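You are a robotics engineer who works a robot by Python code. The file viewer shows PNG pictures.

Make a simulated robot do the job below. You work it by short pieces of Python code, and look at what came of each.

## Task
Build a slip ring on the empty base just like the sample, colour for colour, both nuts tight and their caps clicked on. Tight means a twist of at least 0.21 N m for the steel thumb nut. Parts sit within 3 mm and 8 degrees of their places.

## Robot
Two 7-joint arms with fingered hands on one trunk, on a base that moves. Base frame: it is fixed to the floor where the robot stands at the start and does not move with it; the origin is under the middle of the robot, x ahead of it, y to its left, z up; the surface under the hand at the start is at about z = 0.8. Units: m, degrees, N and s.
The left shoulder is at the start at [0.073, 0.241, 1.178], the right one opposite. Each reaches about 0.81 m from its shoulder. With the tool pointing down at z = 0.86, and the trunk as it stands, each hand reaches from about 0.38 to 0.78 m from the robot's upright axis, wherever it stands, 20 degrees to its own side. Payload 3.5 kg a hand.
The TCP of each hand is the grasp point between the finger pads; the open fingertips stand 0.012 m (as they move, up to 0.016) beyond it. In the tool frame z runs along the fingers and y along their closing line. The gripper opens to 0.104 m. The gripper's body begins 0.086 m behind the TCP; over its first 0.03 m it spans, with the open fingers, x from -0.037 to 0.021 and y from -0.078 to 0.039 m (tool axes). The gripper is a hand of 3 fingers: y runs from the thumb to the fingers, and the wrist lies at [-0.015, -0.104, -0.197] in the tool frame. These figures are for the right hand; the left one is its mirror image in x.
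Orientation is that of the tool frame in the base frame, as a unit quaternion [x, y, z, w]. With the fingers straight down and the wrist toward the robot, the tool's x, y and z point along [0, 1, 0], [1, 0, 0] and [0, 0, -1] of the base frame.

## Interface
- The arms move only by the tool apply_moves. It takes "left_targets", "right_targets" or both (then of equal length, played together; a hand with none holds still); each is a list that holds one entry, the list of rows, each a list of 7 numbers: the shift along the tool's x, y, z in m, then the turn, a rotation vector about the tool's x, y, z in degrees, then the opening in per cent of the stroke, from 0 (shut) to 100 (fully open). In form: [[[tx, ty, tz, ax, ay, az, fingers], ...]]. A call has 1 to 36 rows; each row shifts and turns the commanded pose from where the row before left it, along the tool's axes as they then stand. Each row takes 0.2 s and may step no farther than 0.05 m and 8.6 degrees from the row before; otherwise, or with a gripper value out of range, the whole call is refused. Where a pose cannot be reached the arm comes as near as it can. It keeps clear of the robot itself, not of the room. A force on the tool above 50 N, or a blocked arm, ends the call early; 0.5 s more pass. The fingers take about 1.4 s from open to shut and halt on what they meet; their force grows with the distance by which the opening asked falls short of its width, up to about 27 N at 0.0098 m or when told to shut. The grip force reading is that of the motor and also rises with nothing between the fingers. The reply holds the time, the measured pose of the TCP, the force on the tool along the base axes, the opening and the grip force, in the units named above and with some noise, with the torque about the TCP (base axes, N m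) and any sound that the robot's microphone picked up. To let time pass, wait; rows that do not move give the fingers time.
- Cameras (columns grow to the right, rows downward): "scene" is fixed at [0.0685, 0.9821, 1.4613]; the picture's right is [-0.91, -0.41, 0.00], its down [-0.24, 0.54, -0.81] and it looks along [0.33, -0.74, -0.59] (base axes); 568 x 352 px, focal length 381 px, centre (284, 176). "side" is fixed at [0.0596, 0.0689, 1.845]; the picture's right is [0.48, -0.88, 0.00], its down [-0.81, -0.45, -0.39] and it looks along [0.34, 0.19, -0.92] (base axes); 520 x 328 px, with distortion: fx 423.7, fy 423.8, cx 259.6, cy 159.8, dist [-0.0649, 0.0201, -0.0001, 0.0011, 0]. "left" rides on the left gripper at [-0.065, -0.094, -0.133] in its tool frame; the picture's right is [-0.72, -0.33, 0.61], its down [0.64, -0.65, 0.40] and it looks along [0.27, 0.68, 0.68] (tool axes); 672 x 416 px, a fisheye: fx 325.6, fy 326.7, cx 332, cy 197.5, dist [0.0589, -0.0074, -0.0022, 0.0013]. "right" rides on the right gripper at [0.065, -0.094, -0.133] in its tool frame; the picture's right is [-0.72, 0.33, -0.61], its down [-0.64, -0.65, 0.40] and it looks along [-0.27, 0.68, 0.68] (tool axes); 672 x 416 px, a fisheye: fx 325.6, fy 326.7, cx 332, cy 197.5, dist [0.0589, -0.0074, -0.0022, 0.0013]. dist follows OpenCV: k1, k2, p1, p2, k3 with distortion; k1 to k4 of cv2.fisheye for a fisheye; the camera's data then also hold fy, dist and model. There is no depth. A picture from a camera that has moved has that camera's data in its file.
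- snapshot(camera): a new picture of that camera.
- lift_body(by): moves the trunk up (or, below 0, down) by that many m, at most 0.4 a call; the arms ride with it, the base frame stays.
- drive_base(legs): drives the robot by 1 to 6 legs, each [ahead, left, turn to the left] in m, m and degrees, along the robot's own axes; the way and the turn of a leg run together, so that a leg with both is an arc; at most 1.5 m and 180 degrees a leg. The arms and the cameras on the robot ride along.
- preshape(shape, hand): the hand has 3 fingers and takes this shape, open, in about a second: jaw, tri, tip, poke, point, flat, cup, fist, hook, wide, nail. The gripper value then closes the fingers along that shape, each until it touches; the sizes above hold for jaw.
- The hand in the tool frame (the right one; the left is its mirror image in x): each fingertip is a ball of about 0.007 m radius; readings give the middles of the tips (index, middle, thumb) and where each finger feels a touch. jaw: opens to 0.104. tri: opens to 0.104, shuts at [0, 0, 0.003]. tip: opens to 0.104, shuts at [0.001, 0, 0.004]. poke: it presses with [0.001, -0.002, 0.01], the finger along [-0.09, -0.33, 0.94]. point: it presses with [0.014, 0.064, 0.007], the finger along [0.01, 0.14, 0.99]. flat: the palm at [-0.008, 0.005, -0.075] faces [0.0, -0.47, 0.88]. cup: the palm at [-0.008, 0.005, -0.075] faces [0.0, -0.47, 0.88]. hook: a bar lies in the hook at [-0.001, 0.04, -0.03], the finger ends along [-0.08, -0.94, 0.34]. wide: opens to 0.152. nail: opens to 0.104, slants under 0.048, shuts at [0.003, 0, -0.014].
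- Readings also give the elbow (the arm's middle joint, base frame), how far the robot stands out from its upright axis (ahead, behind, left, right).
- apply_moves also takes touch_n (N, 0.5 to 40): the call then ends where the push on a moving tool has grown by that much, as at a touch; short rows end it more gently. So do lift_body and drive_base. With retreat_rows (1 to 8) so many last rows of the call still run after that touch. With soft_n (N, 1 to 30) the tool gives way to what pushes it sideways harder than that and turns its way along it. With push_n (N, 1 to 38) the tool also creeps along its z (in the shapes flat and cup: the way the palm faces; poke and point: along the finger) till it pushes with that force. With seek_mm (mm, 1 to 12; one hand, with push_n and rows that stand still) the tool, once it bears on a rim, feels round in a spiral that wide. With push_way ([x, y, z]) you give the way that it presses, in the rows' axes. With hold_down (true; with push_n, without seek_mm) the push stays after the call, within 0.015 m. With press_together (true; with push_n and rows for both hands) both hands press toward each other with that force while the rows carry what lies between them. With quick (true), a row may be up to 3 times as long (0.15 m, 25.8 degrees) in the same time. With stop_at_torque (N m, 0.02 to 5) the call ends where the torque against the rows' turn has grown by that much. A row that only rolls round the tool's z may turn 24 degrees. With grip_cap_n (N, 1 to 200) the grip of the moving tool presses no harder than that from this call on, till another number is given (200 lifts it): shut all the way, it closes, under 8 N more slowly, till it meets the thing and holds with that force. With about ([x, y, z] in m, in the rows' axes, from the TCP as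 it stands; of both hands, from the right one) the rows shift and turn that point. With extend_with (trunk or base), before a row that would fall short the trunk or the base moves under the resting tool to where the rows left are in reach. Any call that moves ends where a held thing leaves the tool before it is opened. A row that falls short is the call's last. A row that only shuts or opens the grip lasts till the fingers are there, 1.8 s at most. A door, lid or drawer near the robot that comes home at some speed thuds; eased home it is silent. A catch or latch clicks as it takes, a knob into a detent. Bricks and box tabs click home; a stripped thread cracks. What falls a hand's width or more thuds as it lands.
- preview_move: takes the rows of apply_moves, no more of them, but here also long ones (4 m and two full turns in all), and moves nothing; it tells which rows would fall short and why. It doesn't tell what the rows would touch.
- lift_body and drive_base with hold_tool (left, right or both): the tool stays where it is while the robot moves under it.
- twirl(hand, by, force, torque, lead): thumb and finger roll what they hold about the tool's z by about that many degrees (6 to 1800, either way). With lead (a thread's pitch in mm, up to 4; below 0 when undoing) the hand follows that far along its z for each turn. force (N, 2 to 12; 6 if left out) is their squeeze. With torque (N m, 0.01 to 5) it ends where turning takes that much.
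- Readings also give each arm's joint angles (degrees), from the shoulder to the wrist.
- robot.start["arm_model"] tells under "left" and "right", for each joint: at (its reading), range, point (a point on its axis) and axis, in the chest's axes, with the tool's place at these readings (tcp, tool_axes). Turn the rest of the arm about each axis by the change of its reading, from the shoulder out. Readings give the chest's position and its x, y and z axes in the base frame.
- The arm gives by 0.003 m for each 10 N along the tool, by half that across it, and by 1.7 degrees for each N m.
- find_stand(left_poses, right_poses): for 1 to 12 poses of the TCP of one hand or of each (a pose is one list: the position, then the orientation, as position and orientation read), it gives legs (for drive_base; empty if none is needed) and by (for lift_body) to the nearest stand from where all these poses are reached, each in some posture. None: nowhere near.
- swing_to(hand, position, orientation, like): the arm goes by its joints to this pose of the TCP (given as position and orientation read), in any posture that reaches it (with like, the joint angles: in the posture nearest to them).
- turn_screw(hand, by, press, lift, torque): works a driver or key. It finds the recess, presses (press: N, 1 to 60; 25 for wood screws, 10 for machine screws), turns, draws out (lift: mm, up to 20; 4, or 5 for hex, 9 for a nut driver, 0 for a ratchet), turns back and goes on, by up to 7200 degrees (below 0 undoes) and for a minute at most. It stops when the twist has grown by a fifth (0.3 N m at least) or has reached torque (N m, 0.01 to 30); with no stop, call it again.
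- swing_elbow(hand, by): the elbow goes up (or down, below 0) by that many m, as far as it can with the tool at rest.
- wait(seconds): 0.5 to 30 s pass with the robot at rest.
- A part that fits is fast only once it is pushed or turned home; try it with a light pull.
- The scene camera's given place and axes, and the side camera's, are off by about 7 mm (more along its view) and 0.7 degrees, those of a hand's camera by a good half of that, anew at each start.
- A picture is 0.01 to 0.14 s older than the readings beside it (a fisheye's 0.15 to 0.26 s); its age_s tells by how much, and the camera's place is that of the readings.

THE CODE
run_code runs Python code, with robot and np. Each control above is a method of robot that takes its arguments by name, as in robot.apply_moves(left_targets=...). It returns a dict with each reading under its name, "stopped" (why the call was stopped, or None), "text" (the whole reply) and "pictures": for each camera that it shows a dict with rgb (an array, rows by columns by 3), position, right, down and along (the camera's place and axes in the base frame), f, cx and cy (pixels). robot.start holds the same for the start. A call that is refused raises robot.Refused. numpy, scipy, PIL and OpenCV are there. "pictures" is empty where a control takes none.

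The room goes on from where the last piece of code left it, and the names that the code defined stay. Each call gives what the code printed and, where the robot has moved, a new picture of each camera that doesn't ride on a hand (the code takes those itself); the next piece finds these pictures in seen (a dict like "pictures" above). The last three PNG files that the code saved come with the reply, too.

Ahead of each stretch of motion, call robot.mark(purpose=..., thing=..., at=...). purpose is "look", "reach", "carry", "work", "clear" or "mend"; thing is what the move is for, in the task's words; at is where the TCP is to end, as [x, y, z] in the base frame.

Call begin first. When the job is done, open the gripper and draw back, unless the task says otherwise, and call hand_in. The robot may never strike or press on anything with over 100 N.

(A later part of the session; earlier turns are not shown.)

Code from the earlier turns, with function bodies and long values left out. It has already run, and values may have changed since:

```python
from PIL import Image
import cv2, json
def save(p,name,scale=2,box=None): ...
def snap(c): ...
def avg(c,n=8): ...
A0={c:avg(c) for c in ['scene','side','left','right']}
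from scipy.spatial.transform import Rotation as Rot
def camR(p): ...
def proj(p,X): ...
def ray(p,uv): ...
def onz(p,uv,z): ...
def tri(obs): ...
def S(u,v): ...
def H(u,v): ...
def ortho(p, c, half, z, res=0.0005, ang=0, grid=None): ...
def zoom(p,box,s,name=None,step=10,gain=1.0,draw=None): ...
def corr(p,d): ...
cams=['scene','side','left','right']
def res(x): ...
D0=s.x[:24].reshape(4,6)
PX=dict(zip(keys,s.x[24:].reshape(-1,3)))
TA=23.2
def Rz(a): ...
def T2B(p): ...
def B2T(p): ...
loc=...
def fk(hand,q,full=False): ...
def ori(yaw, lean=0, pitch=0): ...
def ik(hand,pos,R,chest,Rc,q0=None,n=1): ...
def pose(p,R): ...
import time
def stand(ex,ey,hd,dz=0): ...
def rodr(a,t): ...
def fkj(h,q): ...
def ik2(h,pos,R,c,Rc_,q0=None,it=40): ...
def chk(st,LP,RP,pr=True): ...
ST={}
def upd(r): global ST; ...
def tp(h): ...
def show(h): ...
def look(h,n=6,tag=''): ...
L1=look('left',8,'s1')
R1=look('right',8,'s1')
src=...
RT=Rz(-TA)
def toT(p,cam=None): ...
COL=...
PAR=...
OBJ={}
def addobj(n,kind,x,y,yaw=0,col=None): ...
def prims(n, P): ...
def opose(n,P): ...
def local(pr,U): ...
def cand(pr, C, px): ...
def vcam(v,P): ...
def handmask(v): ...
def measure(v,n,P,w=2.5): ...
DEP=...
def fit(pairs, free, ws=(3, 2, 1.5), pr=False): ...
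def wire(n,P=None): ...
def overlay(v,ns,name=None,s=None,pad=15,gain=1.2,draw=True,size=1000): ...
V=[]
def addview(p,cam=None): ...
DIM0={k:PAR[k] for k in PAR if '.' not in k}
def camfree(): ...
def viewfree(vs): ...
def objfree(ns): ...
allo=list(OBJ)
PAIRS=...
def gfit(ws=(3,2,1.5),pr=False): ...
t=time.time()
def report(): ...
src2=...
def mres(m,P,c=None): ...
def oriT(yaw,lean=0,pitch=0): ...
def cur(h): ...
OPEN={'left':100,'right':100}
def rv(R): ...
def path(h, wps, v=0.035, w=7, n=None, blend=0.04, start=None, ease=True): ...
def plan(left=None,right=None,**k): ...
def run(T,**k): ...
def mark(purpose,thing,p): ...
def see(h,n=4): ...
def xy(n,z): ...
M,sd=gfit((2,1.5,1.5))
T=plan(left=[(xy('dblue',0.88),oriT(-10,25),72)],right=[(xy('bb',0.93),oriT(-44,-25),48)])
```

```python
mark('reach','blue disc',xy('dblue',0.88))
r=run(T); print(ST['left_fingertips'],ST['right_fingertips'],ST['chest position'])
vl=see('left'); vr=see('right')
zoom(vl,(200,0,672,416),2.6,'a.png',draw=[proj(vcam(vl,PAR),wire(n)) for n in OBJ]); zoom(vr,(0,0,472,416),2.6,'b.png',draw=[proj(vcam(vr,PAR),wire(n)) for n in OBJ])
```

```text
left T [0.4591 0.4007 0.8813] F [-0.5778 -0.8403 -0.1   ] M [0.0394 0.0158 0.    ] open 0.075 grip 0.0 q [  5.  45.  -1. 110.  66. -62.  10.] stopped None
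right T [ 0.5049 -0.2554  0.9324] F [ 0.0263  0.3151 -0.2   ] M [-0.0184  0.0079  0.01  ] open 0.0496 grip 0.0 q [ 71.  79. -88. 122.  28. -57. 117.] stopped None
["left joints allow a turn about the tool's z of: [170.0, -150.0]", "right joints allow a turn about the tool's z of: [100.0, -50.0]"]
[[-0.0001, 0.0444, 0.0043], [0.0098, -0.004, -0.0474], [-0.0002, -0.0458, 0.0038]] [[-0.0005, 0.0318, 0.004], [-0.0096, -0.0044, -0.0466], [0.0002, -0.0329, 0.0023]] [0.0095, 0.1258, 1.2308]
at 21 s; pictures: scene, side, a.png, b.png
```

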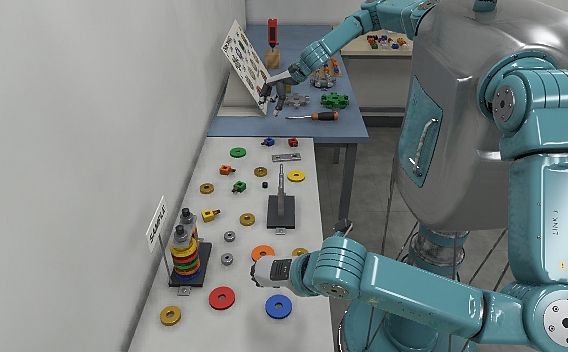

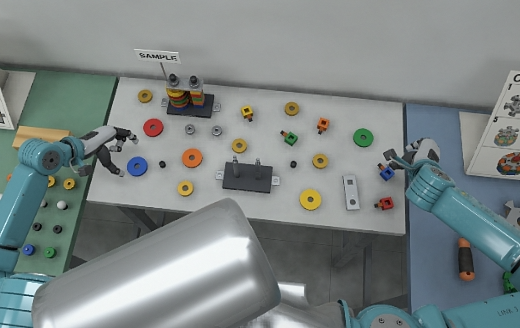

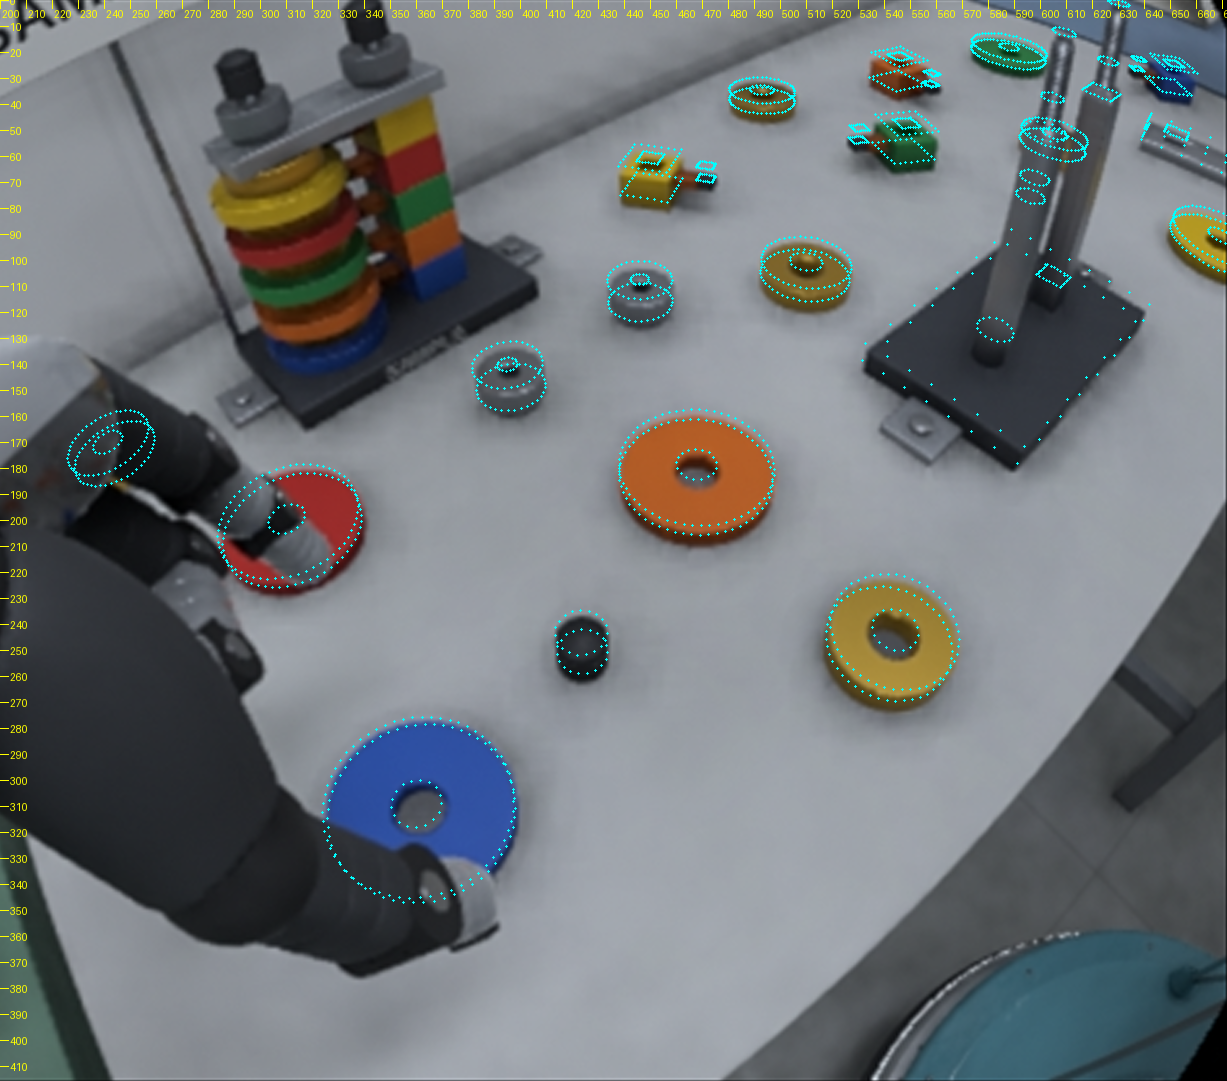

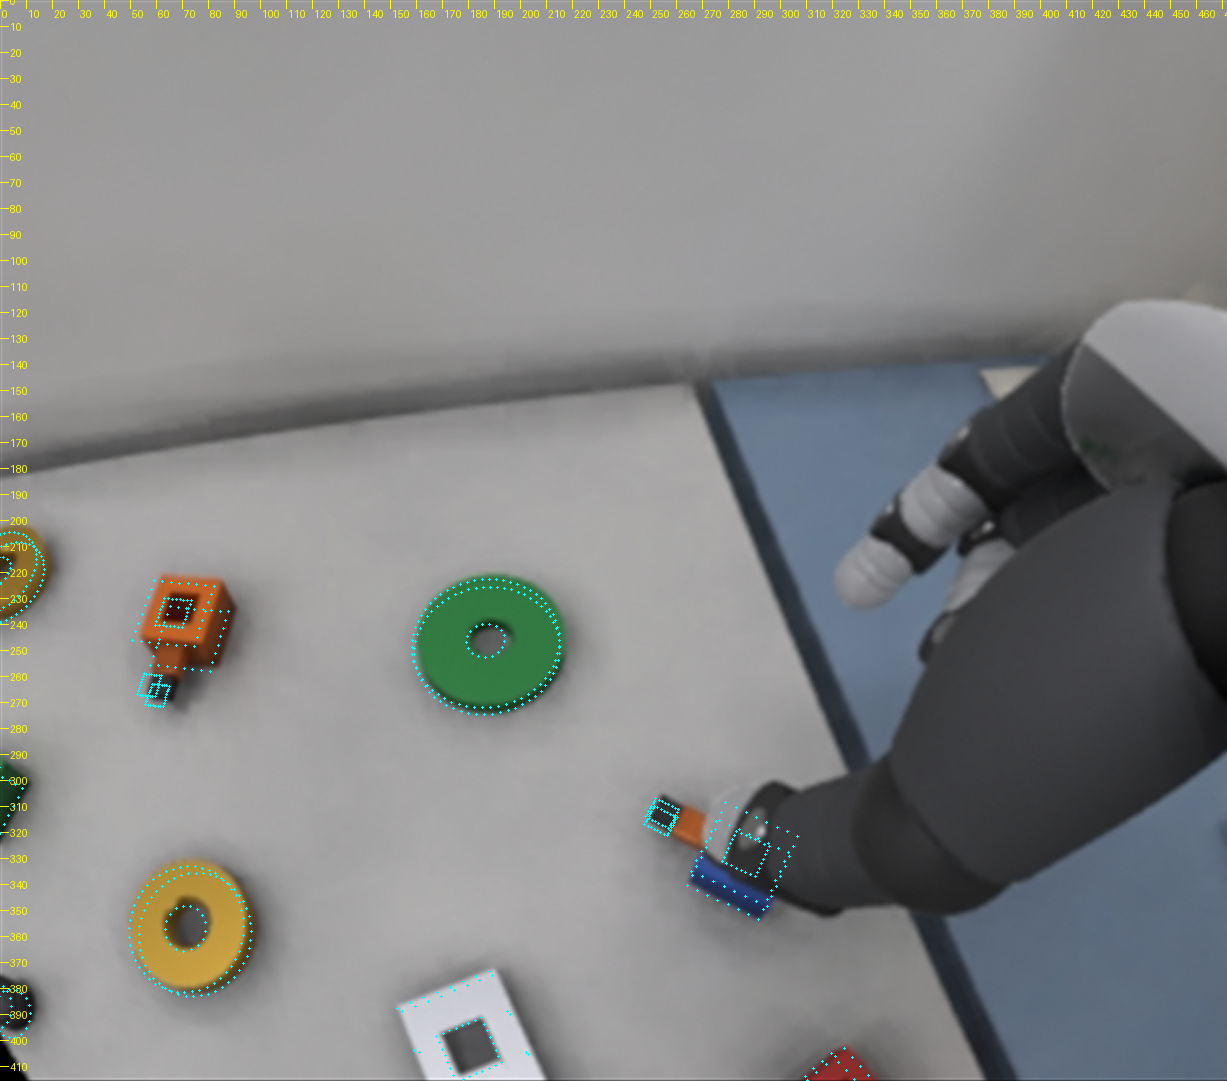

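```python
vs2=addview(avg('side'),'side')
NP=[(vl,n) for n in ['dblue','dorange','r1','r2','r3','n1','n2','capL','by','bg','bo','base','dgreen']]+[(vr,n) for n in ['dgreen','r4','bo','plate','bb']]+[(vs2,n) for n in allo if n not in('bb',)]
fit(NP[:18],{'v%d.%d'%(v['id'],j):(0,0.003 if j<3 else 0.01) for v in(vl,vr) for j in range(6)},ws=(5,4,3))
PAIRS+=NP
M,sd=gfit((3,2.5,2,1.5,1.5)); report()
for v in V:
    if v['cam'] in('left','right'): print(v['id'],np.array([PAR['v%d.%d'%(v['id'],j)]*1000 for j in range(6)]).round(2))
zoom(vl,(270,0,420,170),6,'a.png',gain=1.5); zoom(vl,(525,0,655,185),6,'b.png',gain=1.4); overlay(vl,['dblue','dorange','r1','n1'],'c.png')
```

```text
{'tz': (804.2, np.float64(1.1)), 'dR': (26.7, np.float64(0.1)), 'dH': (5.8, np.float64(0.3)), 'dr': (6.8, np.float64(0.1)), 'rR': (19.7, np.float64(0.1)), 'rH': (7.7, np.float64(0.3)), 'rr': (7.1, np.float64(0.2)), 'bW': (12.8, np.float64(0.1)), 'bH': (16.8, np.float64(0.3)), 'bh': (5.4, np.float64(0.2)), 'bL': (32.7, np.float64(0.2)), 'bw': (4.0, 0), 'baseW': (35.8, np.float64(0.1)), 'baseL': (61.9, np.float64(0.2)), 'baseH': (9.3, np.float64(0.4)), 'pr': (7.0, np.float64(0.1)), 'ps': (5.7, np.float64(0.1)), 'sr': (3.6, np.float64(0.1)), 'sp': (26.9, np.float64(0.1)), 'pH': (95.0, np.float64(2.0)), 'sH': (125.4, np.float64(0.5)), 'nR': (13.6, np.float64(0.1)), 'nH': (11.9, np.float64(0.4)), 'nr': (3.8, np.float64(0.3)), 'cR': (7.7, np.float64(0.1)), 'cH': (11.3, np.float64(0.6)), 'plW': (15.3, np.float64(0.2)), 'plL': (45.5, np.float64(0.2)), 'plH': (7.7, np.float64(0.5)), 'plr': (7.5, np.float64(0.5)), 'pls': (6.6, np.float64(0.3)), 'bev': (-0.0, np.float64(0.2))}
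scene [ 2.2 -2.9 -5.2] [-1.1  -0.58 -0.26] -0.12
side [4.1 2.6 2.3] [ 0.03 -0.14  0.05] -0.1
left [ 2.6 -3.  -0.1] [-0.04  0.24 -0.09] -0.11
right [4.6 1.3 4.3] [-0.22 -0.09  0.13] -0.13
dblue 460.5 397.4 0.0; dorange 499.5 256.2 0.0; dgreen 605.6 -196.7 0.0; dred 578.5 378.0 0.0; dyellow 415.5 -62.6 0.0; r1 412.5 259.3 0.0; r2 546.5 135.5 0.0; r3 674.3 3.6 0.0; r4 524.3 -82.4 0.0; n1 580.8 275.0 0.0; n2 583.7 201.4 0.0; r5 674.0 420.9 0.0; bb 503.8 -258.2 -45.5; bo 632.8 -85.4 73.5; bg 579.1 -0.7 -30.1; br 422.5 -256.0 18.9; by 649.6 126.9 115.5; plate 445.2 -165.7 98.5; capL 472.1 331.2 0.0; capR 507.0 -12.6 0.0; base 458.7 103.4 -0.5
2 [ 0.26  0.02  0.37  0.31  0.14 -0.93]
3 [ 0.02  0.02  0.09  0.36 -0.38 -0.77]
4 [-0.06  0.17  0.25  0.89  0.84 -0.5 ]
5 [ 0.07 -0.11 -0.11  0.04 -0.25 -0.48]
8 [-0.15 -0.26 -0.62 -1.25 -0.72  1.34]
9 [ 0.01  0.12  0.11 -0.64  0.53  1.39]
at 21 s; pictures: a.png, b.png, c.png
```

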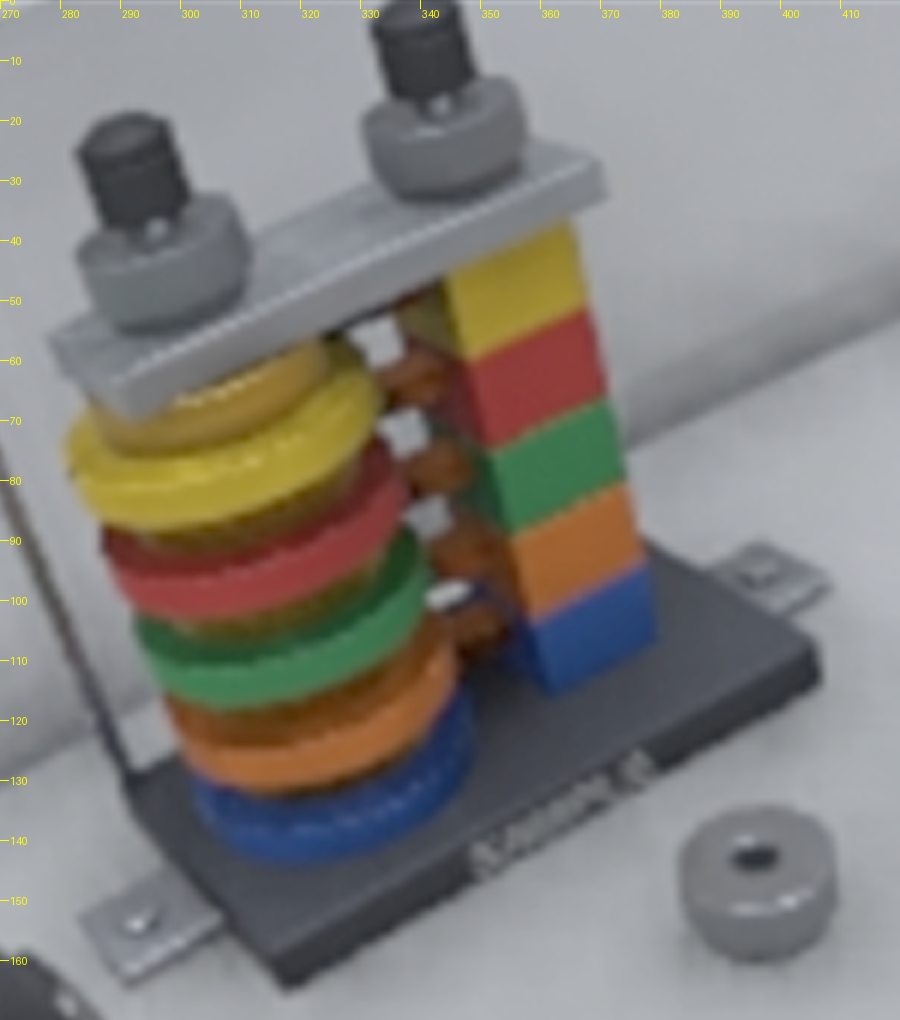

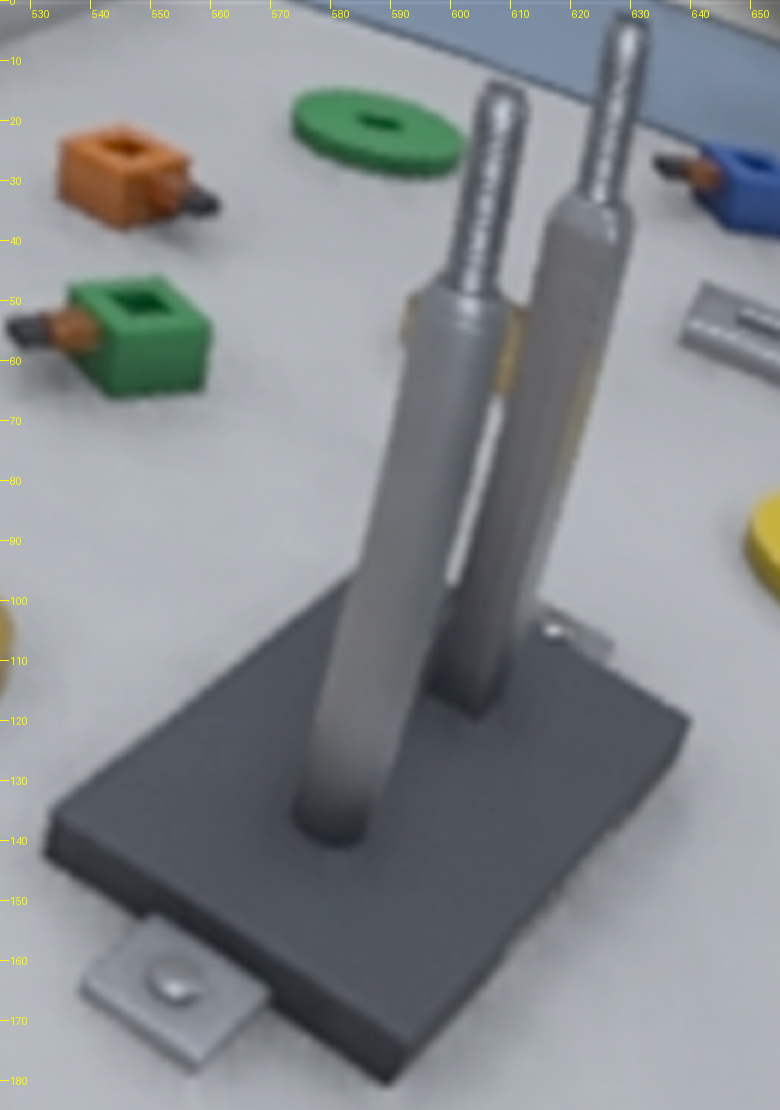

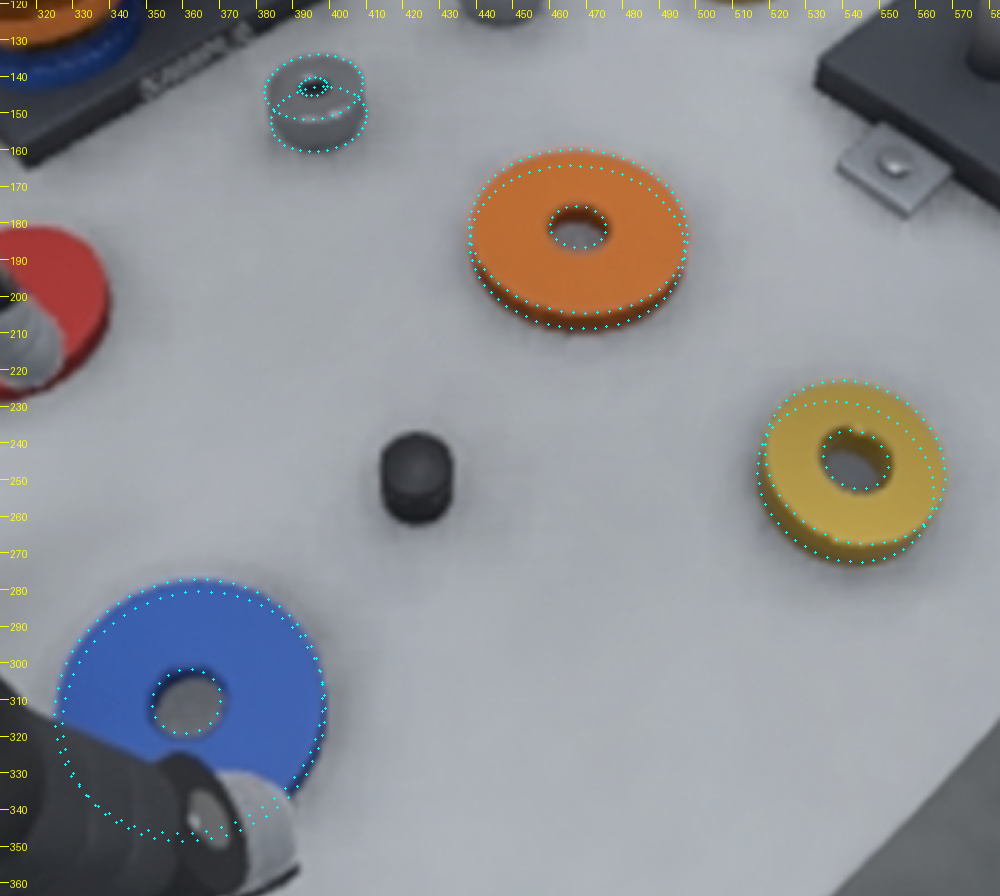

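```python
def ballpts(v,i,r=0.007,P=None,n=40):
    c=vcam(v,P or PAR); X=v['tcpT']+v['RT']@v['tips'][i]; d=X-c['position']; d/=np.linalg.norm(d)
    a=np.cross(d,c['down']); a/=np.linalg.norm(a); b=np.cross(d,a); th=np.linspace(0,2*np.pi,n,endpoint=False)
    return proj(c,X+r*(np.cos(th)[:,None]*a+np.sin(th)[:,None]*b))
def tipim(v,i):
    b=ballpts(v,i); u=b.mean(0); return np.array(zoom(v,(round(u[0])-25,round(u[1])-25,round(u[0])+25,round(u[1])+25),7,gain=1.2,draw=[b]))
rows=[np.hstack([tipim(v,i) for v in vs for i in (0,2)]) for vs in [(V[2],V[4]),(V[8],V[9]),(V[3],V[5])]]
Image.fromarray(np.vstack(rows)).save('a.png')
```

```text
at 21 s; pictures: a.png
```

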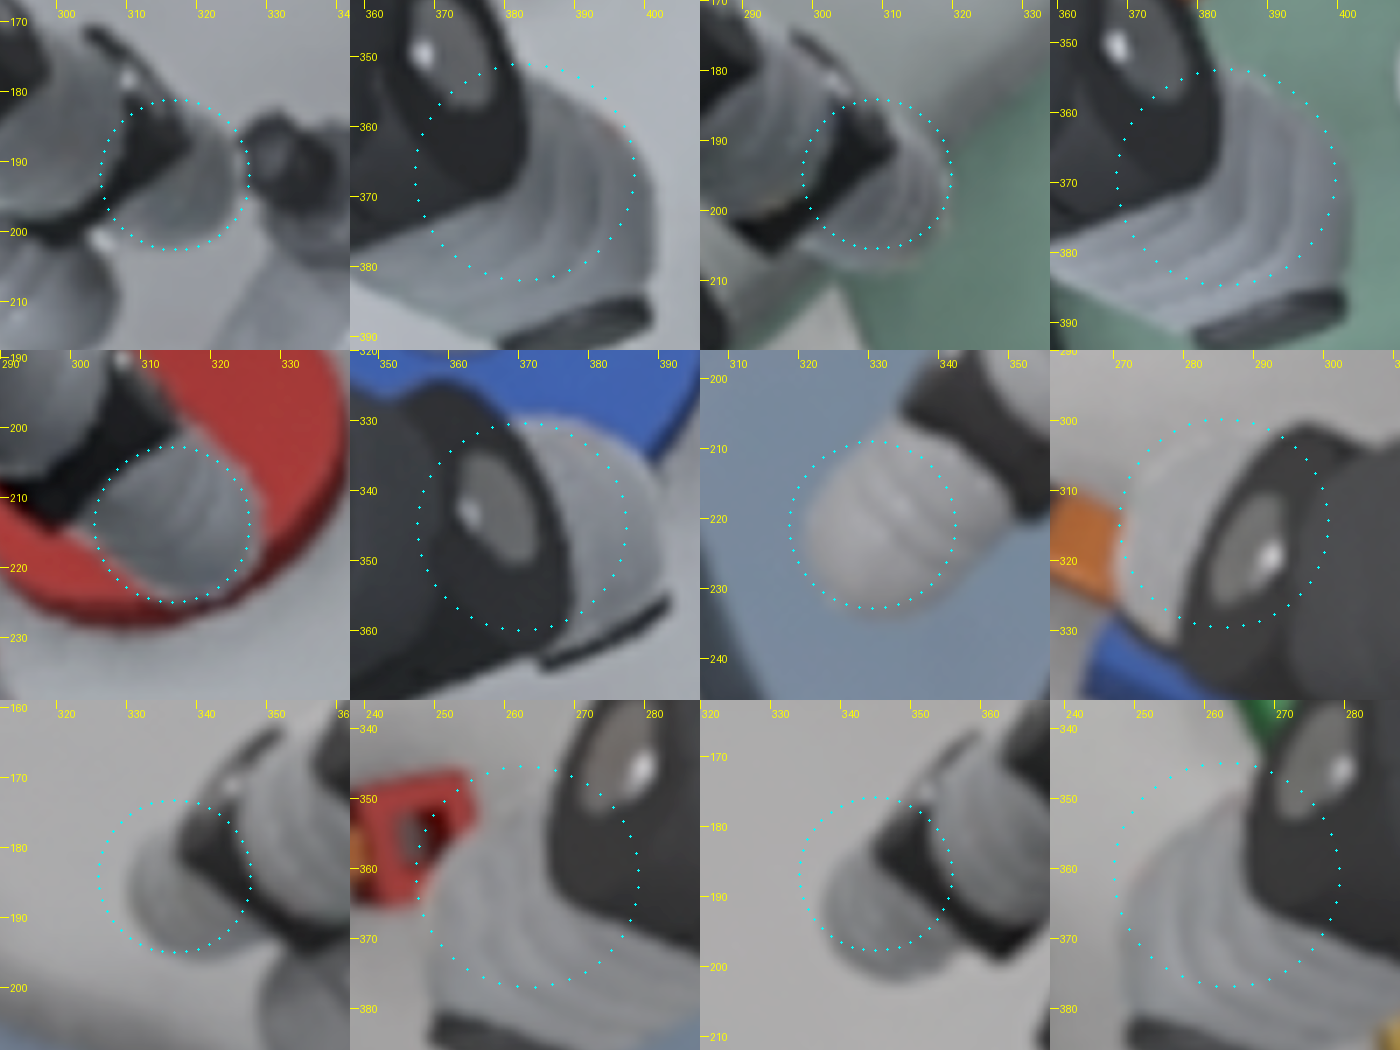

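```python
G=np.array([0,0,0.0045])
def at(g,R): return np.array(g,float)-R@G
def gp(h): p,R=cur(h); return p+R@G
def tipsT(h): p,R=cur(h); return p+np.array(ST[h+'_fingertips'])@R.T
def lin(h,d,n,o=None):
    p,R=cur(h); s=R.T@np.array(d,float)/n
    return [[float(s[0]),float(s[1]),float(s[2]),0,0,0,OPEN[h] if o is None else o] for _ in range(n)]
R=oriT(-10,25); g=np.array([0.4603,0.3985,0.817])
mark('reach','blue disc',at(g,R)-[0,0,0.006])
run(plan(left=[(at(g,R),R,64)],v=0.02))
print(gp('left'),tipsT('left'))
run({'left_targets':[lin('left',[0,0,-0.012],12)]},touch_n=2.0)
print(gp('left'),tipsT('left'),ST['text'])
v=see('left'); overlay(v,['dblue'],'a.png',pad=60)
```

```text
left T [0.4612 0.4023 0.8213] F [-0.4202  0.2889  0.8   ] M [-0.0223 -0.0013  0.    ] open 0.0661 grip 0.2 q [  4.  41.  -5. 102.  64. -56.   3.] stopped None
["left joints allow a turn about the tool's z of: [150.0, -90.0]"]
[0.4608 0.4004 0.8172] [[0.5001 0.3944 0.8179]
 [0.4619 0.4297 0.8611]
 [0.4206 0.4079 0.8199]]
left T [0.4604 0.4014 0.8118] F [-0.4596  0.197  -0.7   ] M [-0.0184  0.0079  0.    ] open 0.0661 grip 0.1 q [  4.  41.  -5. 100.  64. -55.   2.] stopped stopped in row 11 (left hand): the force on the tool changed by as much as was asked; the commanded pose now lies on the row's line, as far along as the tool got
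["left joints allow a turn about the tool's z of: [150.0, -170.0]", "stopped in row 11 (left hand): the force on the tool changed by as much as was asked; the commanded pose now lies on the row's line, as far along as the tool got"]
[0.4601 0.3995 0.8077] [[0.4994 0.3936 0.8084]
 [0.4611 0.4288 0.8516]
 [0.4199 0.4069 0.8104]] time_s: 25.7
left_position: [0.2651, 0.5503, 0.8118]
left_orientation: [0.604, 0.768, -0.134, 0.167]
left_contact_force: [-0.5, 0.0, -0.7]
left_ft_torque: [-0.02, 0.0, 0.0]
left_opening: 0.0661
left_gripper_force: 0.1
left_shape: tip
left_fingertips: [[0.0003, 0.0397, 0.0034], [0.008, -0.0041, -0.0475], [-0.0005, -0.0409, 0.002]]
left_touch: [-, -, [0.0049, -0.044, 0.0109]]
left_joint angles: [4.0, 40.6, -5.3, 100.1, 63.9, -54.7, 1.8]
left_elbow: [-0.1255, 0.5423, 0.9982]
right_position: [0.5646, -0.0353, 0.932]
right_orientation: [0.804, 0.554, 0.175, -0.122]
right_contact_force: [-0.2, 0.3, 0.3]
right_ft_torque: [-0.01, 0.01, 0.01]
right_opening: 0.0496
right_gripper_force: 0.0
right_shape: tip
right_fingertips: [[-0.0005, 0.0318, 0.004], [-0.0096, -0.0044, -0.0466], [0.0002, -0.0329, 0.0023]]
right_joint angles: [70.9, 79.0, -88.2, 121.5, 28.3, -57.3, 117.5]
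right_elbow: [0.3096, -0.3196, 1.1912]
left joints allow a turn about the tool's z of: [150.0, -170.0]
trunk travel left (down, up): [-0.325, 0.429]
robot x, y, heading: [-0.0276, 0.1074, 23.3]
stands out: [0.522, 0.24, 0.505, 0.596]
chest position: [0.0094, 0.1258, 1.2308]
chest axes: [[0.9124, 0.3947, -0.1083], [-0.397, 0.9178, 0.0], [0.0994, 0.043, 0.9941]]
stopped in row 11 (left hand): the force on the tool changed by as much as was asked; the commanded pose now lies on the row's line, as far along as the tool got
at 26 s; pictures: scene, side, a.png
```

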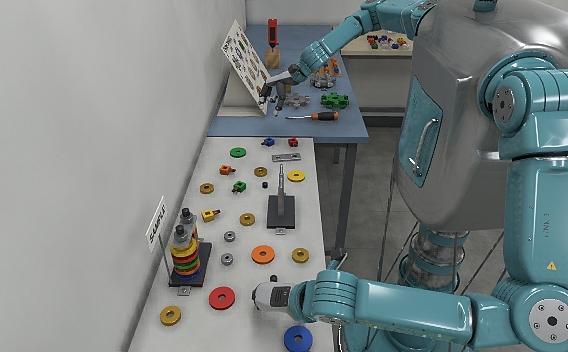

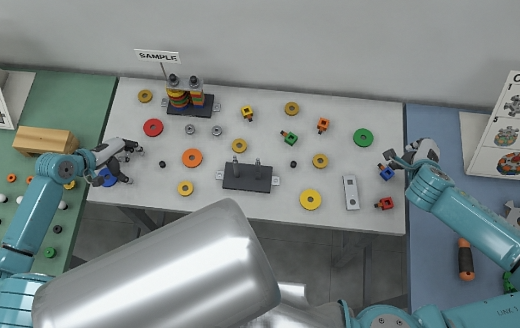

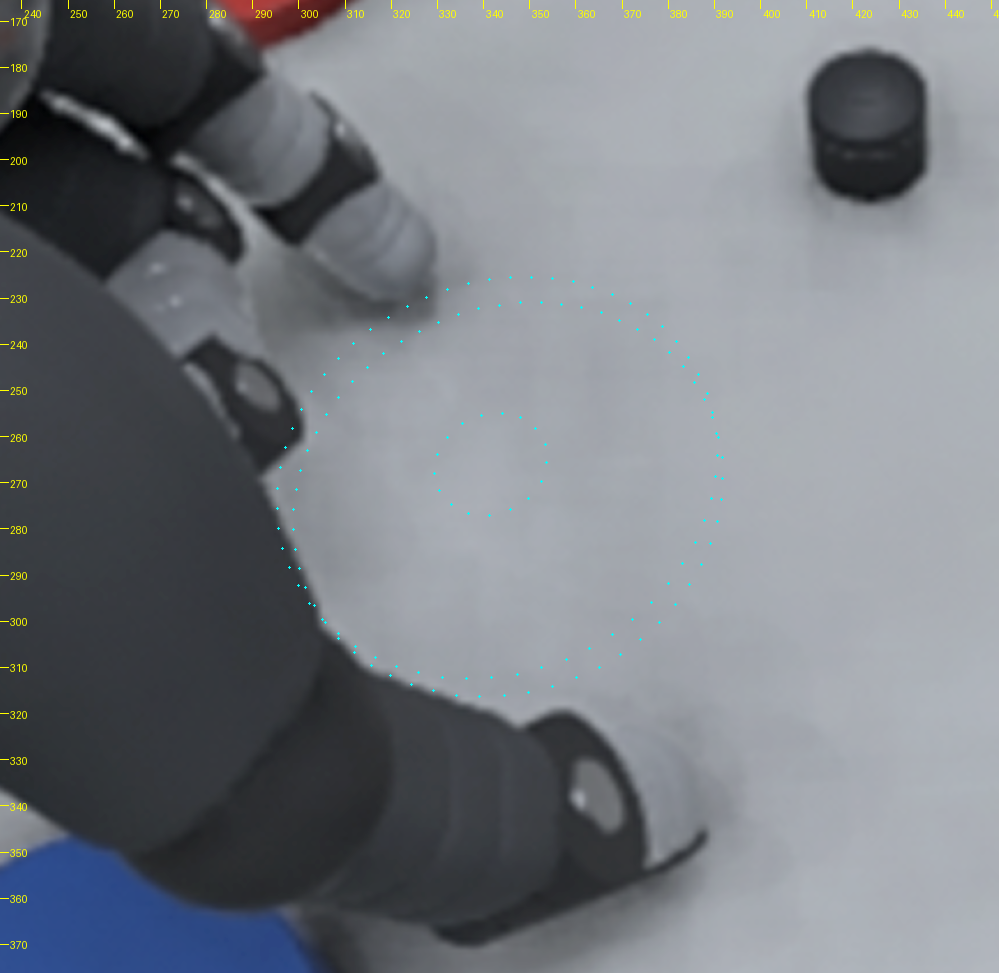

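```python
print(r['text'][-300:])
vsc=addview(avg('scene'),'scene'); vsd=addview(avg('side'),'side')
print(onz(vcam(vsc,PAR),(298,338.5),0.809),onz(vcam(vsd,PAR),(107,177),0.809))
zoom(vsc,(130,130,360,352),5,'a.png',draw=[proj(vcam(vsc,PAR),wire(n)) for n in OBJ]); zoom(vsd,(70,80,410,230),4.4,'b.png',draw=[proj(vcam(vsd,PAR),wire(n)) for n in OBJ]); zoom(v,(0,0,672,416),2,'c.png',draw=[proj(vcam(v,PAR),wire(n)) for n in OBJ])
```

```text
rn about the tool's z of: [100.0, -50.0]
trunk travel left (down, up): [-0.326, 0.429]
robot x, y, heading: [-0.0276, 0.1074, 23.3]
stands out: [0.522, 0.24, 0.528, 0.596]
chest position: [0.0095, 0.1258, 1.2308]
chest axes: [[0.9124, 0.3947, -0.1083], [-0.397, 0.9178, 0.0], [0.0994, 0.043, 0.9941]]
[0.4222 0.4703 0.809 ] [0.4213 0.4688 0.809 ]
at 26 s; pictures: a.png, b.png, c.png
```

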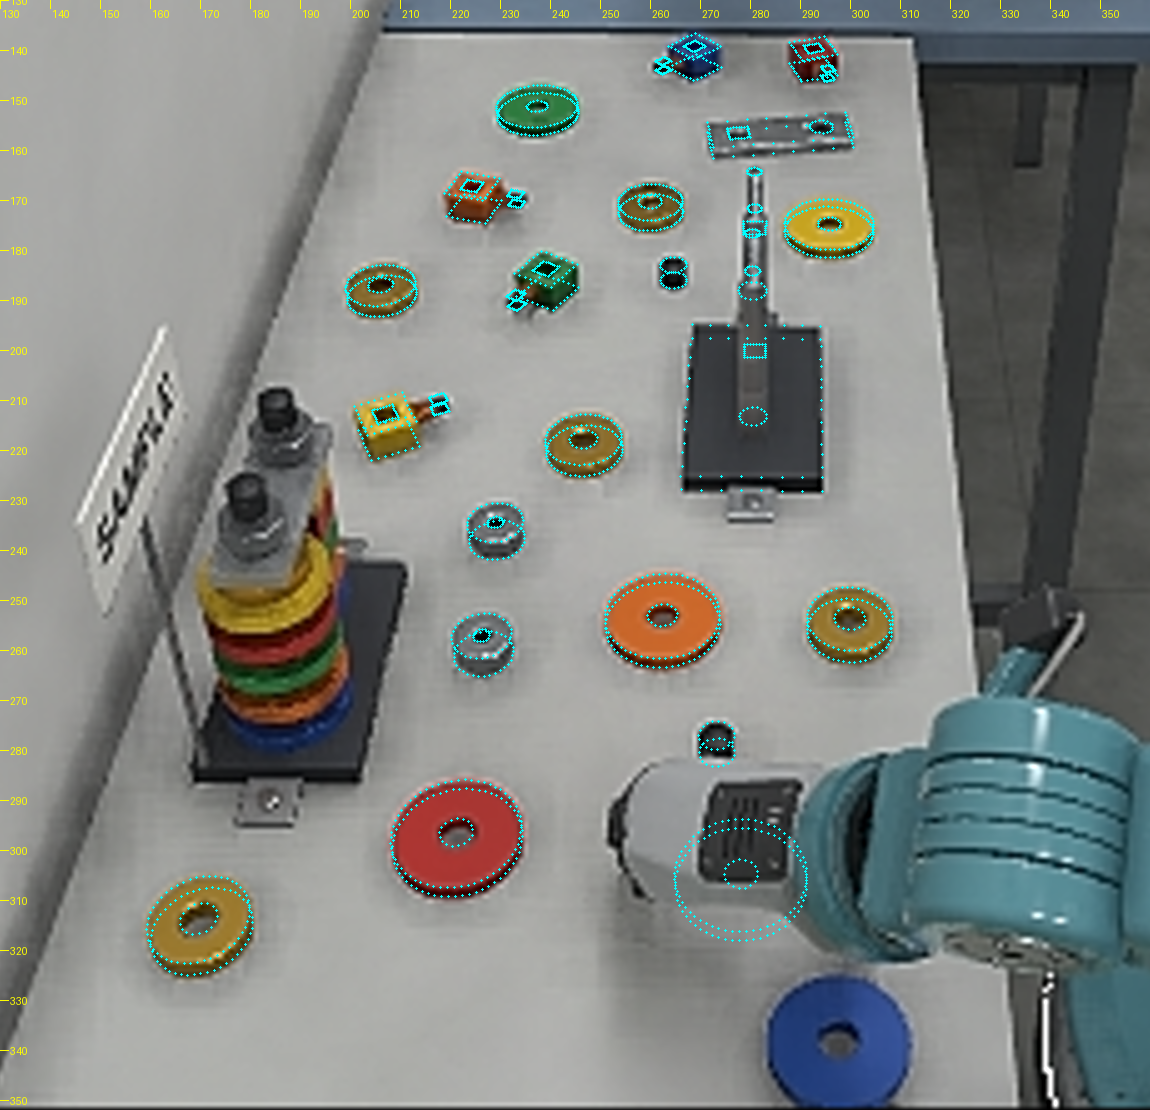

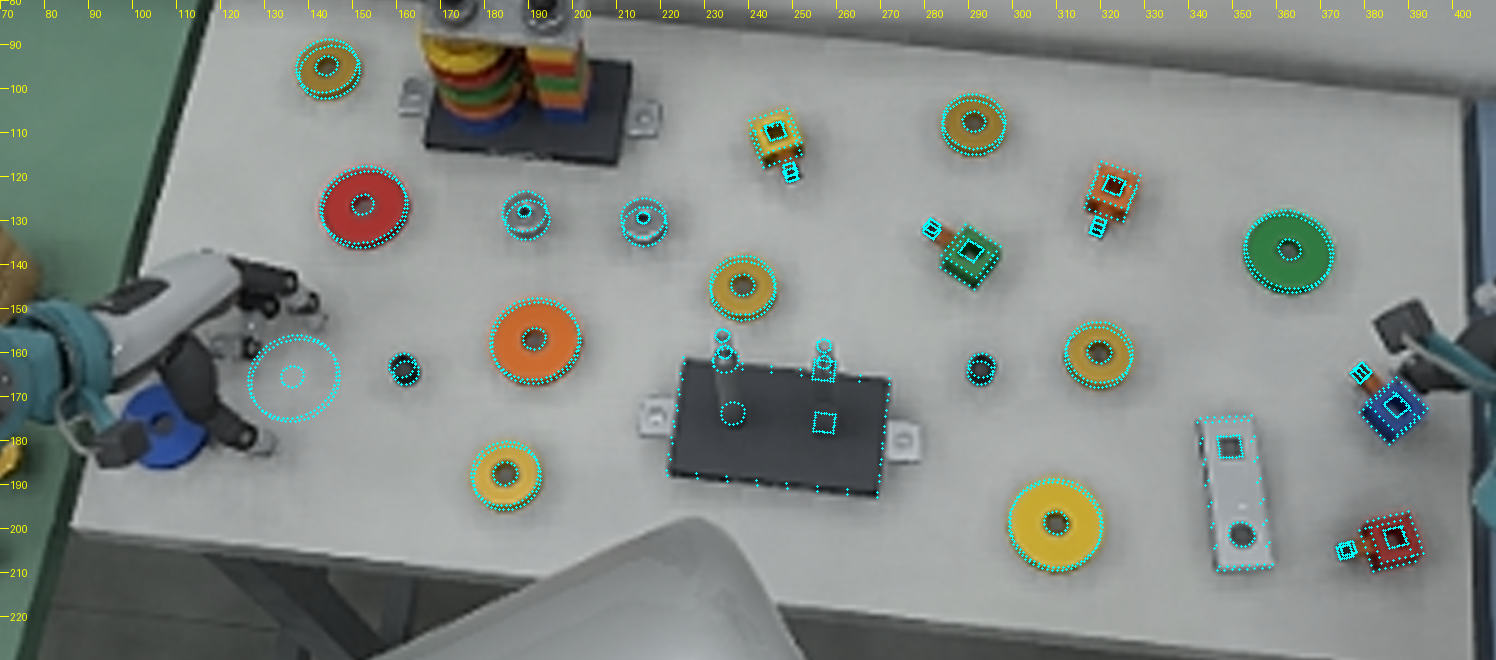

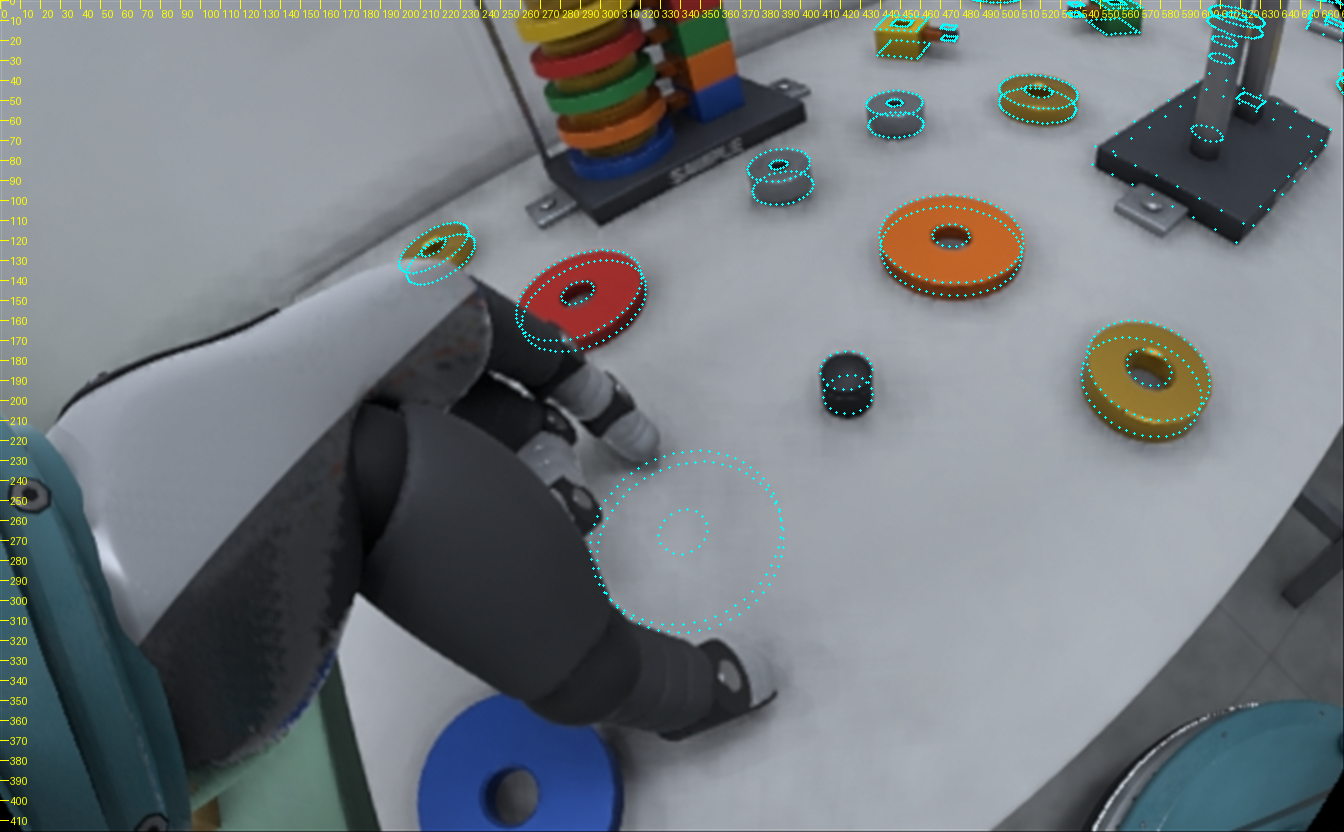

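```python
addobj('dblue2','disc',0.4215,0.4695,0,'blue')
PAIRS+=[(v,n) for n in ['dblue2','dorange','dred','r1','r2','n1','n2','capL','base']]+[(vsc,'dblue2'),(vsd,'dblue2')]
DIM0['tz']=0.8005
def gfit(ws=(3,2,1.5),pr=False):
    vs={v['id']:v for v,n in PAIRS}.values(); ns={n for v,n in PAIRS}
    free={**camfree(),**viewfree(vs),**objfree(ns),**{k:(DIM0[k],0.002) for k in DIM0 if k!='bw'}}
    free['tz']=(0.8005,0.0005)
    return fit(PAIRS,free,ws,pr)
M,sd=gfit((3,2.5,2,1.5,1.5)); report(); print(sd['base.x'],sd['base.y'])
```

```text
{'tz': (800.9, np.float64(0.5)), 'dR': (26.9, np.float64(0.1)), 'dH': (6.5, np.float64(0.2)), 'dr': (6.8, np.float64(0.1)), 'rR': (19.8, np.float64(0.1)), 'rH': (8.4, np.float64(0.3)), 'rr': (7.0, np.float64(0.1)), 'bW': (12.8, np.float64(0.1)), 'bH': (17.3, np.float64(0.3)), 'bh': (5.3, np.float64(0.2)), 'bL': (32.7, np.float64(0.2)), 'bw': (4.0, 0), 'baseW': (35.7, np.float64(0.1)), 'baseL': (61.8, np.float64(0.2)), 'baseH': (10.1, np.float64(0.3)), 'pr': (7.0, np.float64(0.1)), 'ps': (5.8, np.float64(0.1)), 'sr': (3.6, np.float64(0.1)), 'sp': (27.0, np.float64(0.1)), 'pH': (95.0, np.float64(2.0)), 'sH': (125.4, np.float64(0.4)), 'nR': (13.6, np.float64(0.1)), 'nH': (12.3, np.float64(0.3)), 'nr': (3.8, np.float64(0.2)), 'cR': (7.7, np.float64(0.1)), 'cH': (11.9, np.float64(0.4)), 'plW': (15.5, np.float64(0.2)), 'plL': (45.6, np.float64(0.2)), 'plH': (8.3, np.float64(0.5)), 'plr': (7.4, np.float64(0.5)), 'pls': (6.6, np.float64(0.3)), 'bev': (-0.1, np.float64(0.2))}
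scene [ 0.8 -1.5 -4. ] [-1.08 -0.59 -0.22] -0.18
side [4.4 2.6 3.2] [ 0.03 -0.16  0.06] -0.13
left [ 3.  -2.8  2.4] [-0.    0.21 -0.08] -0.2
right [4.3 1.3 6.6] [-0.21 -0.08  0.14] -0.2
dblue 461.6 397.3 0.0; dorange 500.6 256.0 0.0; dgreen 606.9 -197.6 0.0; dred 579.6 377.9 0.0; dyellow 416.6 -63.4 0.0; r1 413.5 259.0 0.0; r2 547.7 135.2 0.0; r3 675.7 3.0 0.0; r4 525.6 -83.2 0.0; n1 582.3 274.7 0.0; n2 585.1 201.0 0.0; r5 675.2 420.8 0.0; bb 505.2 -259.3 -45.6; bo 634.4 -86.2 73.8; bg 580.6 -1.5 -30.0; br 423.7 -257.3 19.0; by 651.1 126.4 115.6; plate 446.3 -166.5 98.5; capL 473.3 331.1 0.0; capR 508.2 -13.4 0.0; base 459.9 102.9 -0.4; dblue2 423.9 468.8 0.0
0.0009099206245115276 0.0007443113687635721
at 26 s; pictures: none, as the robot has not moved
```

```python
R=oriT(-10,25); g=np.array([0.4235,0.4697,0.8088]); p0=cur('left')[0]
mark('mend','blue disc',at(g,R))
run(plan(left=[(p0+[0,0,0.032],R,70),(at(g,R)+[0,0,0.032],R,70),(at(g,R)+[0,0,0.006],R,65),(at(g,R),R,65)],v=0.015,blend=0.014))
print(gp('left'),tipsT('left'),ST.get('left_touch'))
v=see('left'); overlay(v,['dblue2'],'a.png',pad=60)
```

```text
left T [0.422  0.4713 0.8137] F [0.1313 0.0525 0.8   ] M [-0.0184  0.0079 -0.01  ] open 0.0676 grip 0.1 q [ -6.  46.   6.  98.  78. -54. -12.] stopped None
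["left joints allow a turn about the tool's z of: [150.0, -180.0]"]
[0.4216 0.4694 0.8096] [[0.4623 0.4621 0.8102]
 [0.4229 0.4991 0.8532]
 [0.3815 0.4773 0.8122]] [None, None, [0.0049, -0.044, 0.0109]]
at 28 s; pictures: scene, side, a.png
```

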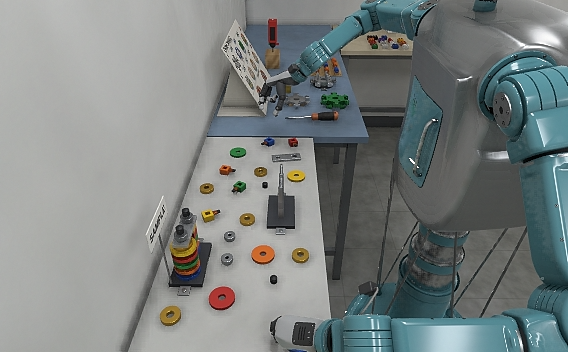

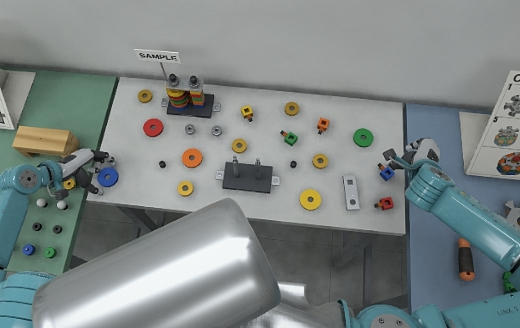

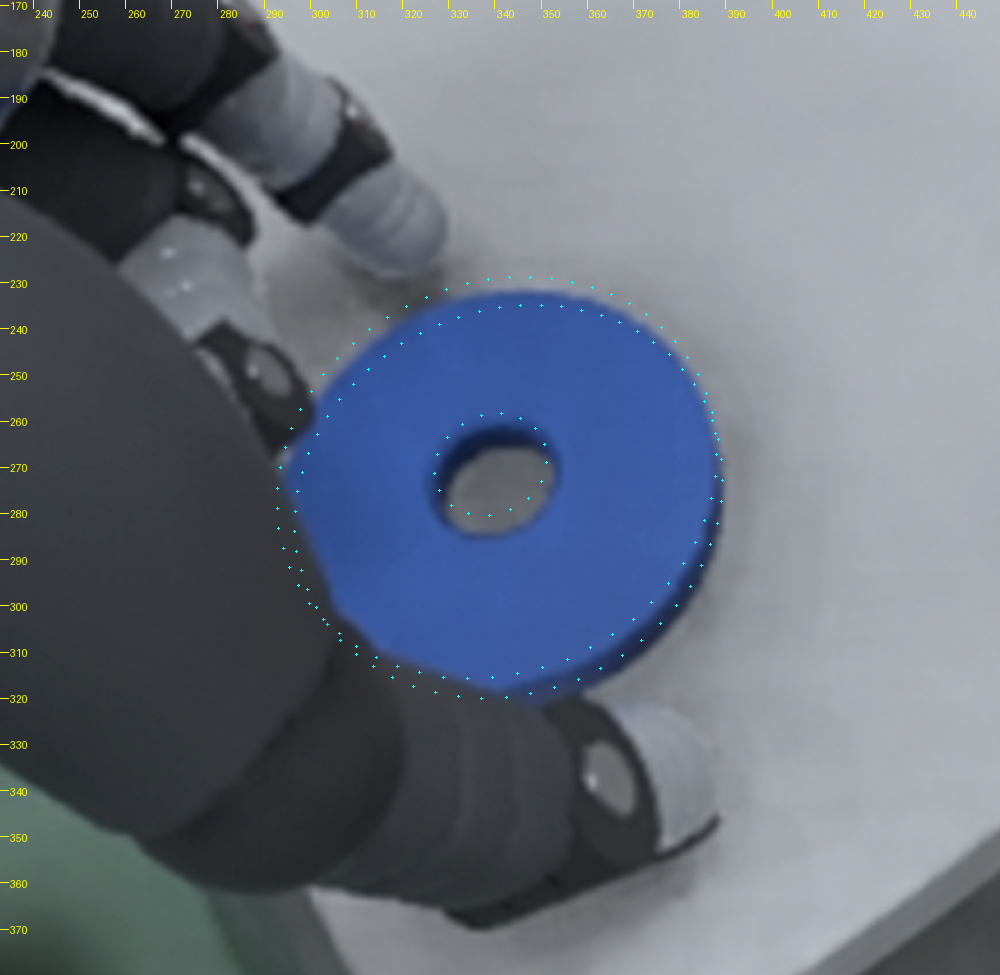

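```python
def upd(r):
    global ST
    ST={**{k:v for k,v in ST.items() if not k.endswith('_touch')},**{k:v for k,v in r.items() if k not in('pictures',)}}
    return r
def clone(n,new):
    OBJ[new]=dict(OBJ[n])
    for k in ['x','y','z','yaw','rx','ry']: PAR[new+'.'+k]=PAR[n+'.'+k]
def refind(v,n,ws=(6,4,3,2,1.5)):
    clone(n,'tmp'); M,sd=fit([(v,'tmp')],objfree(['tmp']),ws)
    e=mres(M[0],PAR) if M else np.array([9.])
    print(n,'seen at',xy('tmp',0)[:2],'shift mm',((xy('tmp',0)-xy(n,0))[:2]*1000).round(1),'yaw %.1f'%np.degrees(PAR['tmp.yaw']),'n',len(e),'res %.2f'%np.median(abs(e)))
    return xy('tmp',0)[:2],np.degrees(PAR['tmp.yaw'])
refind(v,'dblue2'); print(gp('left'))
def down(h): return [float(x) for x in cur(h)[1].T@np.array([0,0,-1.])]
mark('reach','blue disc',cur('left')[0]-[0,0,0.0015])
run({'left_targets':[[[0,0,0,0,0,0,65],[0,0,0,0,0,0,0]]]},push_n=1.5,push_way=down('left'),grip_cap_n=10)
print(gp('left'),tipsT('left'),ST.get('left_touch'),ST['left_fingertips'])
v=see('left'); overlay(v,['tmp'],'a.png',pad=60)
```

```text
dblue2 seen at [0.4222 0.4698] shift mm [-1.7  1. ] yaw 0.0 n 64 res 0.34
[0.4216 0.4694 0.8096]
left T [0.4227 0.47   0.8127] F [ 1.0767 -0.7879  2.5   ] M [-0.0236  0.021  -0.01  ] open 0.0458 grip 10.3 q [ -6.  46.   6.  97.  78. -54. -12.] stopped None
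["left joints allow a turn about the tool's z of: [140.0, -180.0]"]
[0.4224 0.4681 0.8086] [[0.4515 0.4634 0.8096]
 [0.4241 0.5017 0.8596]
 [0.3911 0.4743 0.8093]] [[0.0014, 0.0252, 0.0044], None, [-0.0005, -0.028, 0.0045]] [[0.0001, 0.0295, 0.0033], [0.0084, -0.0044, -0.0559], [0.0002, -0.0319, 0.0037]]
at 30 s; pictures: scene, side, a.png
```

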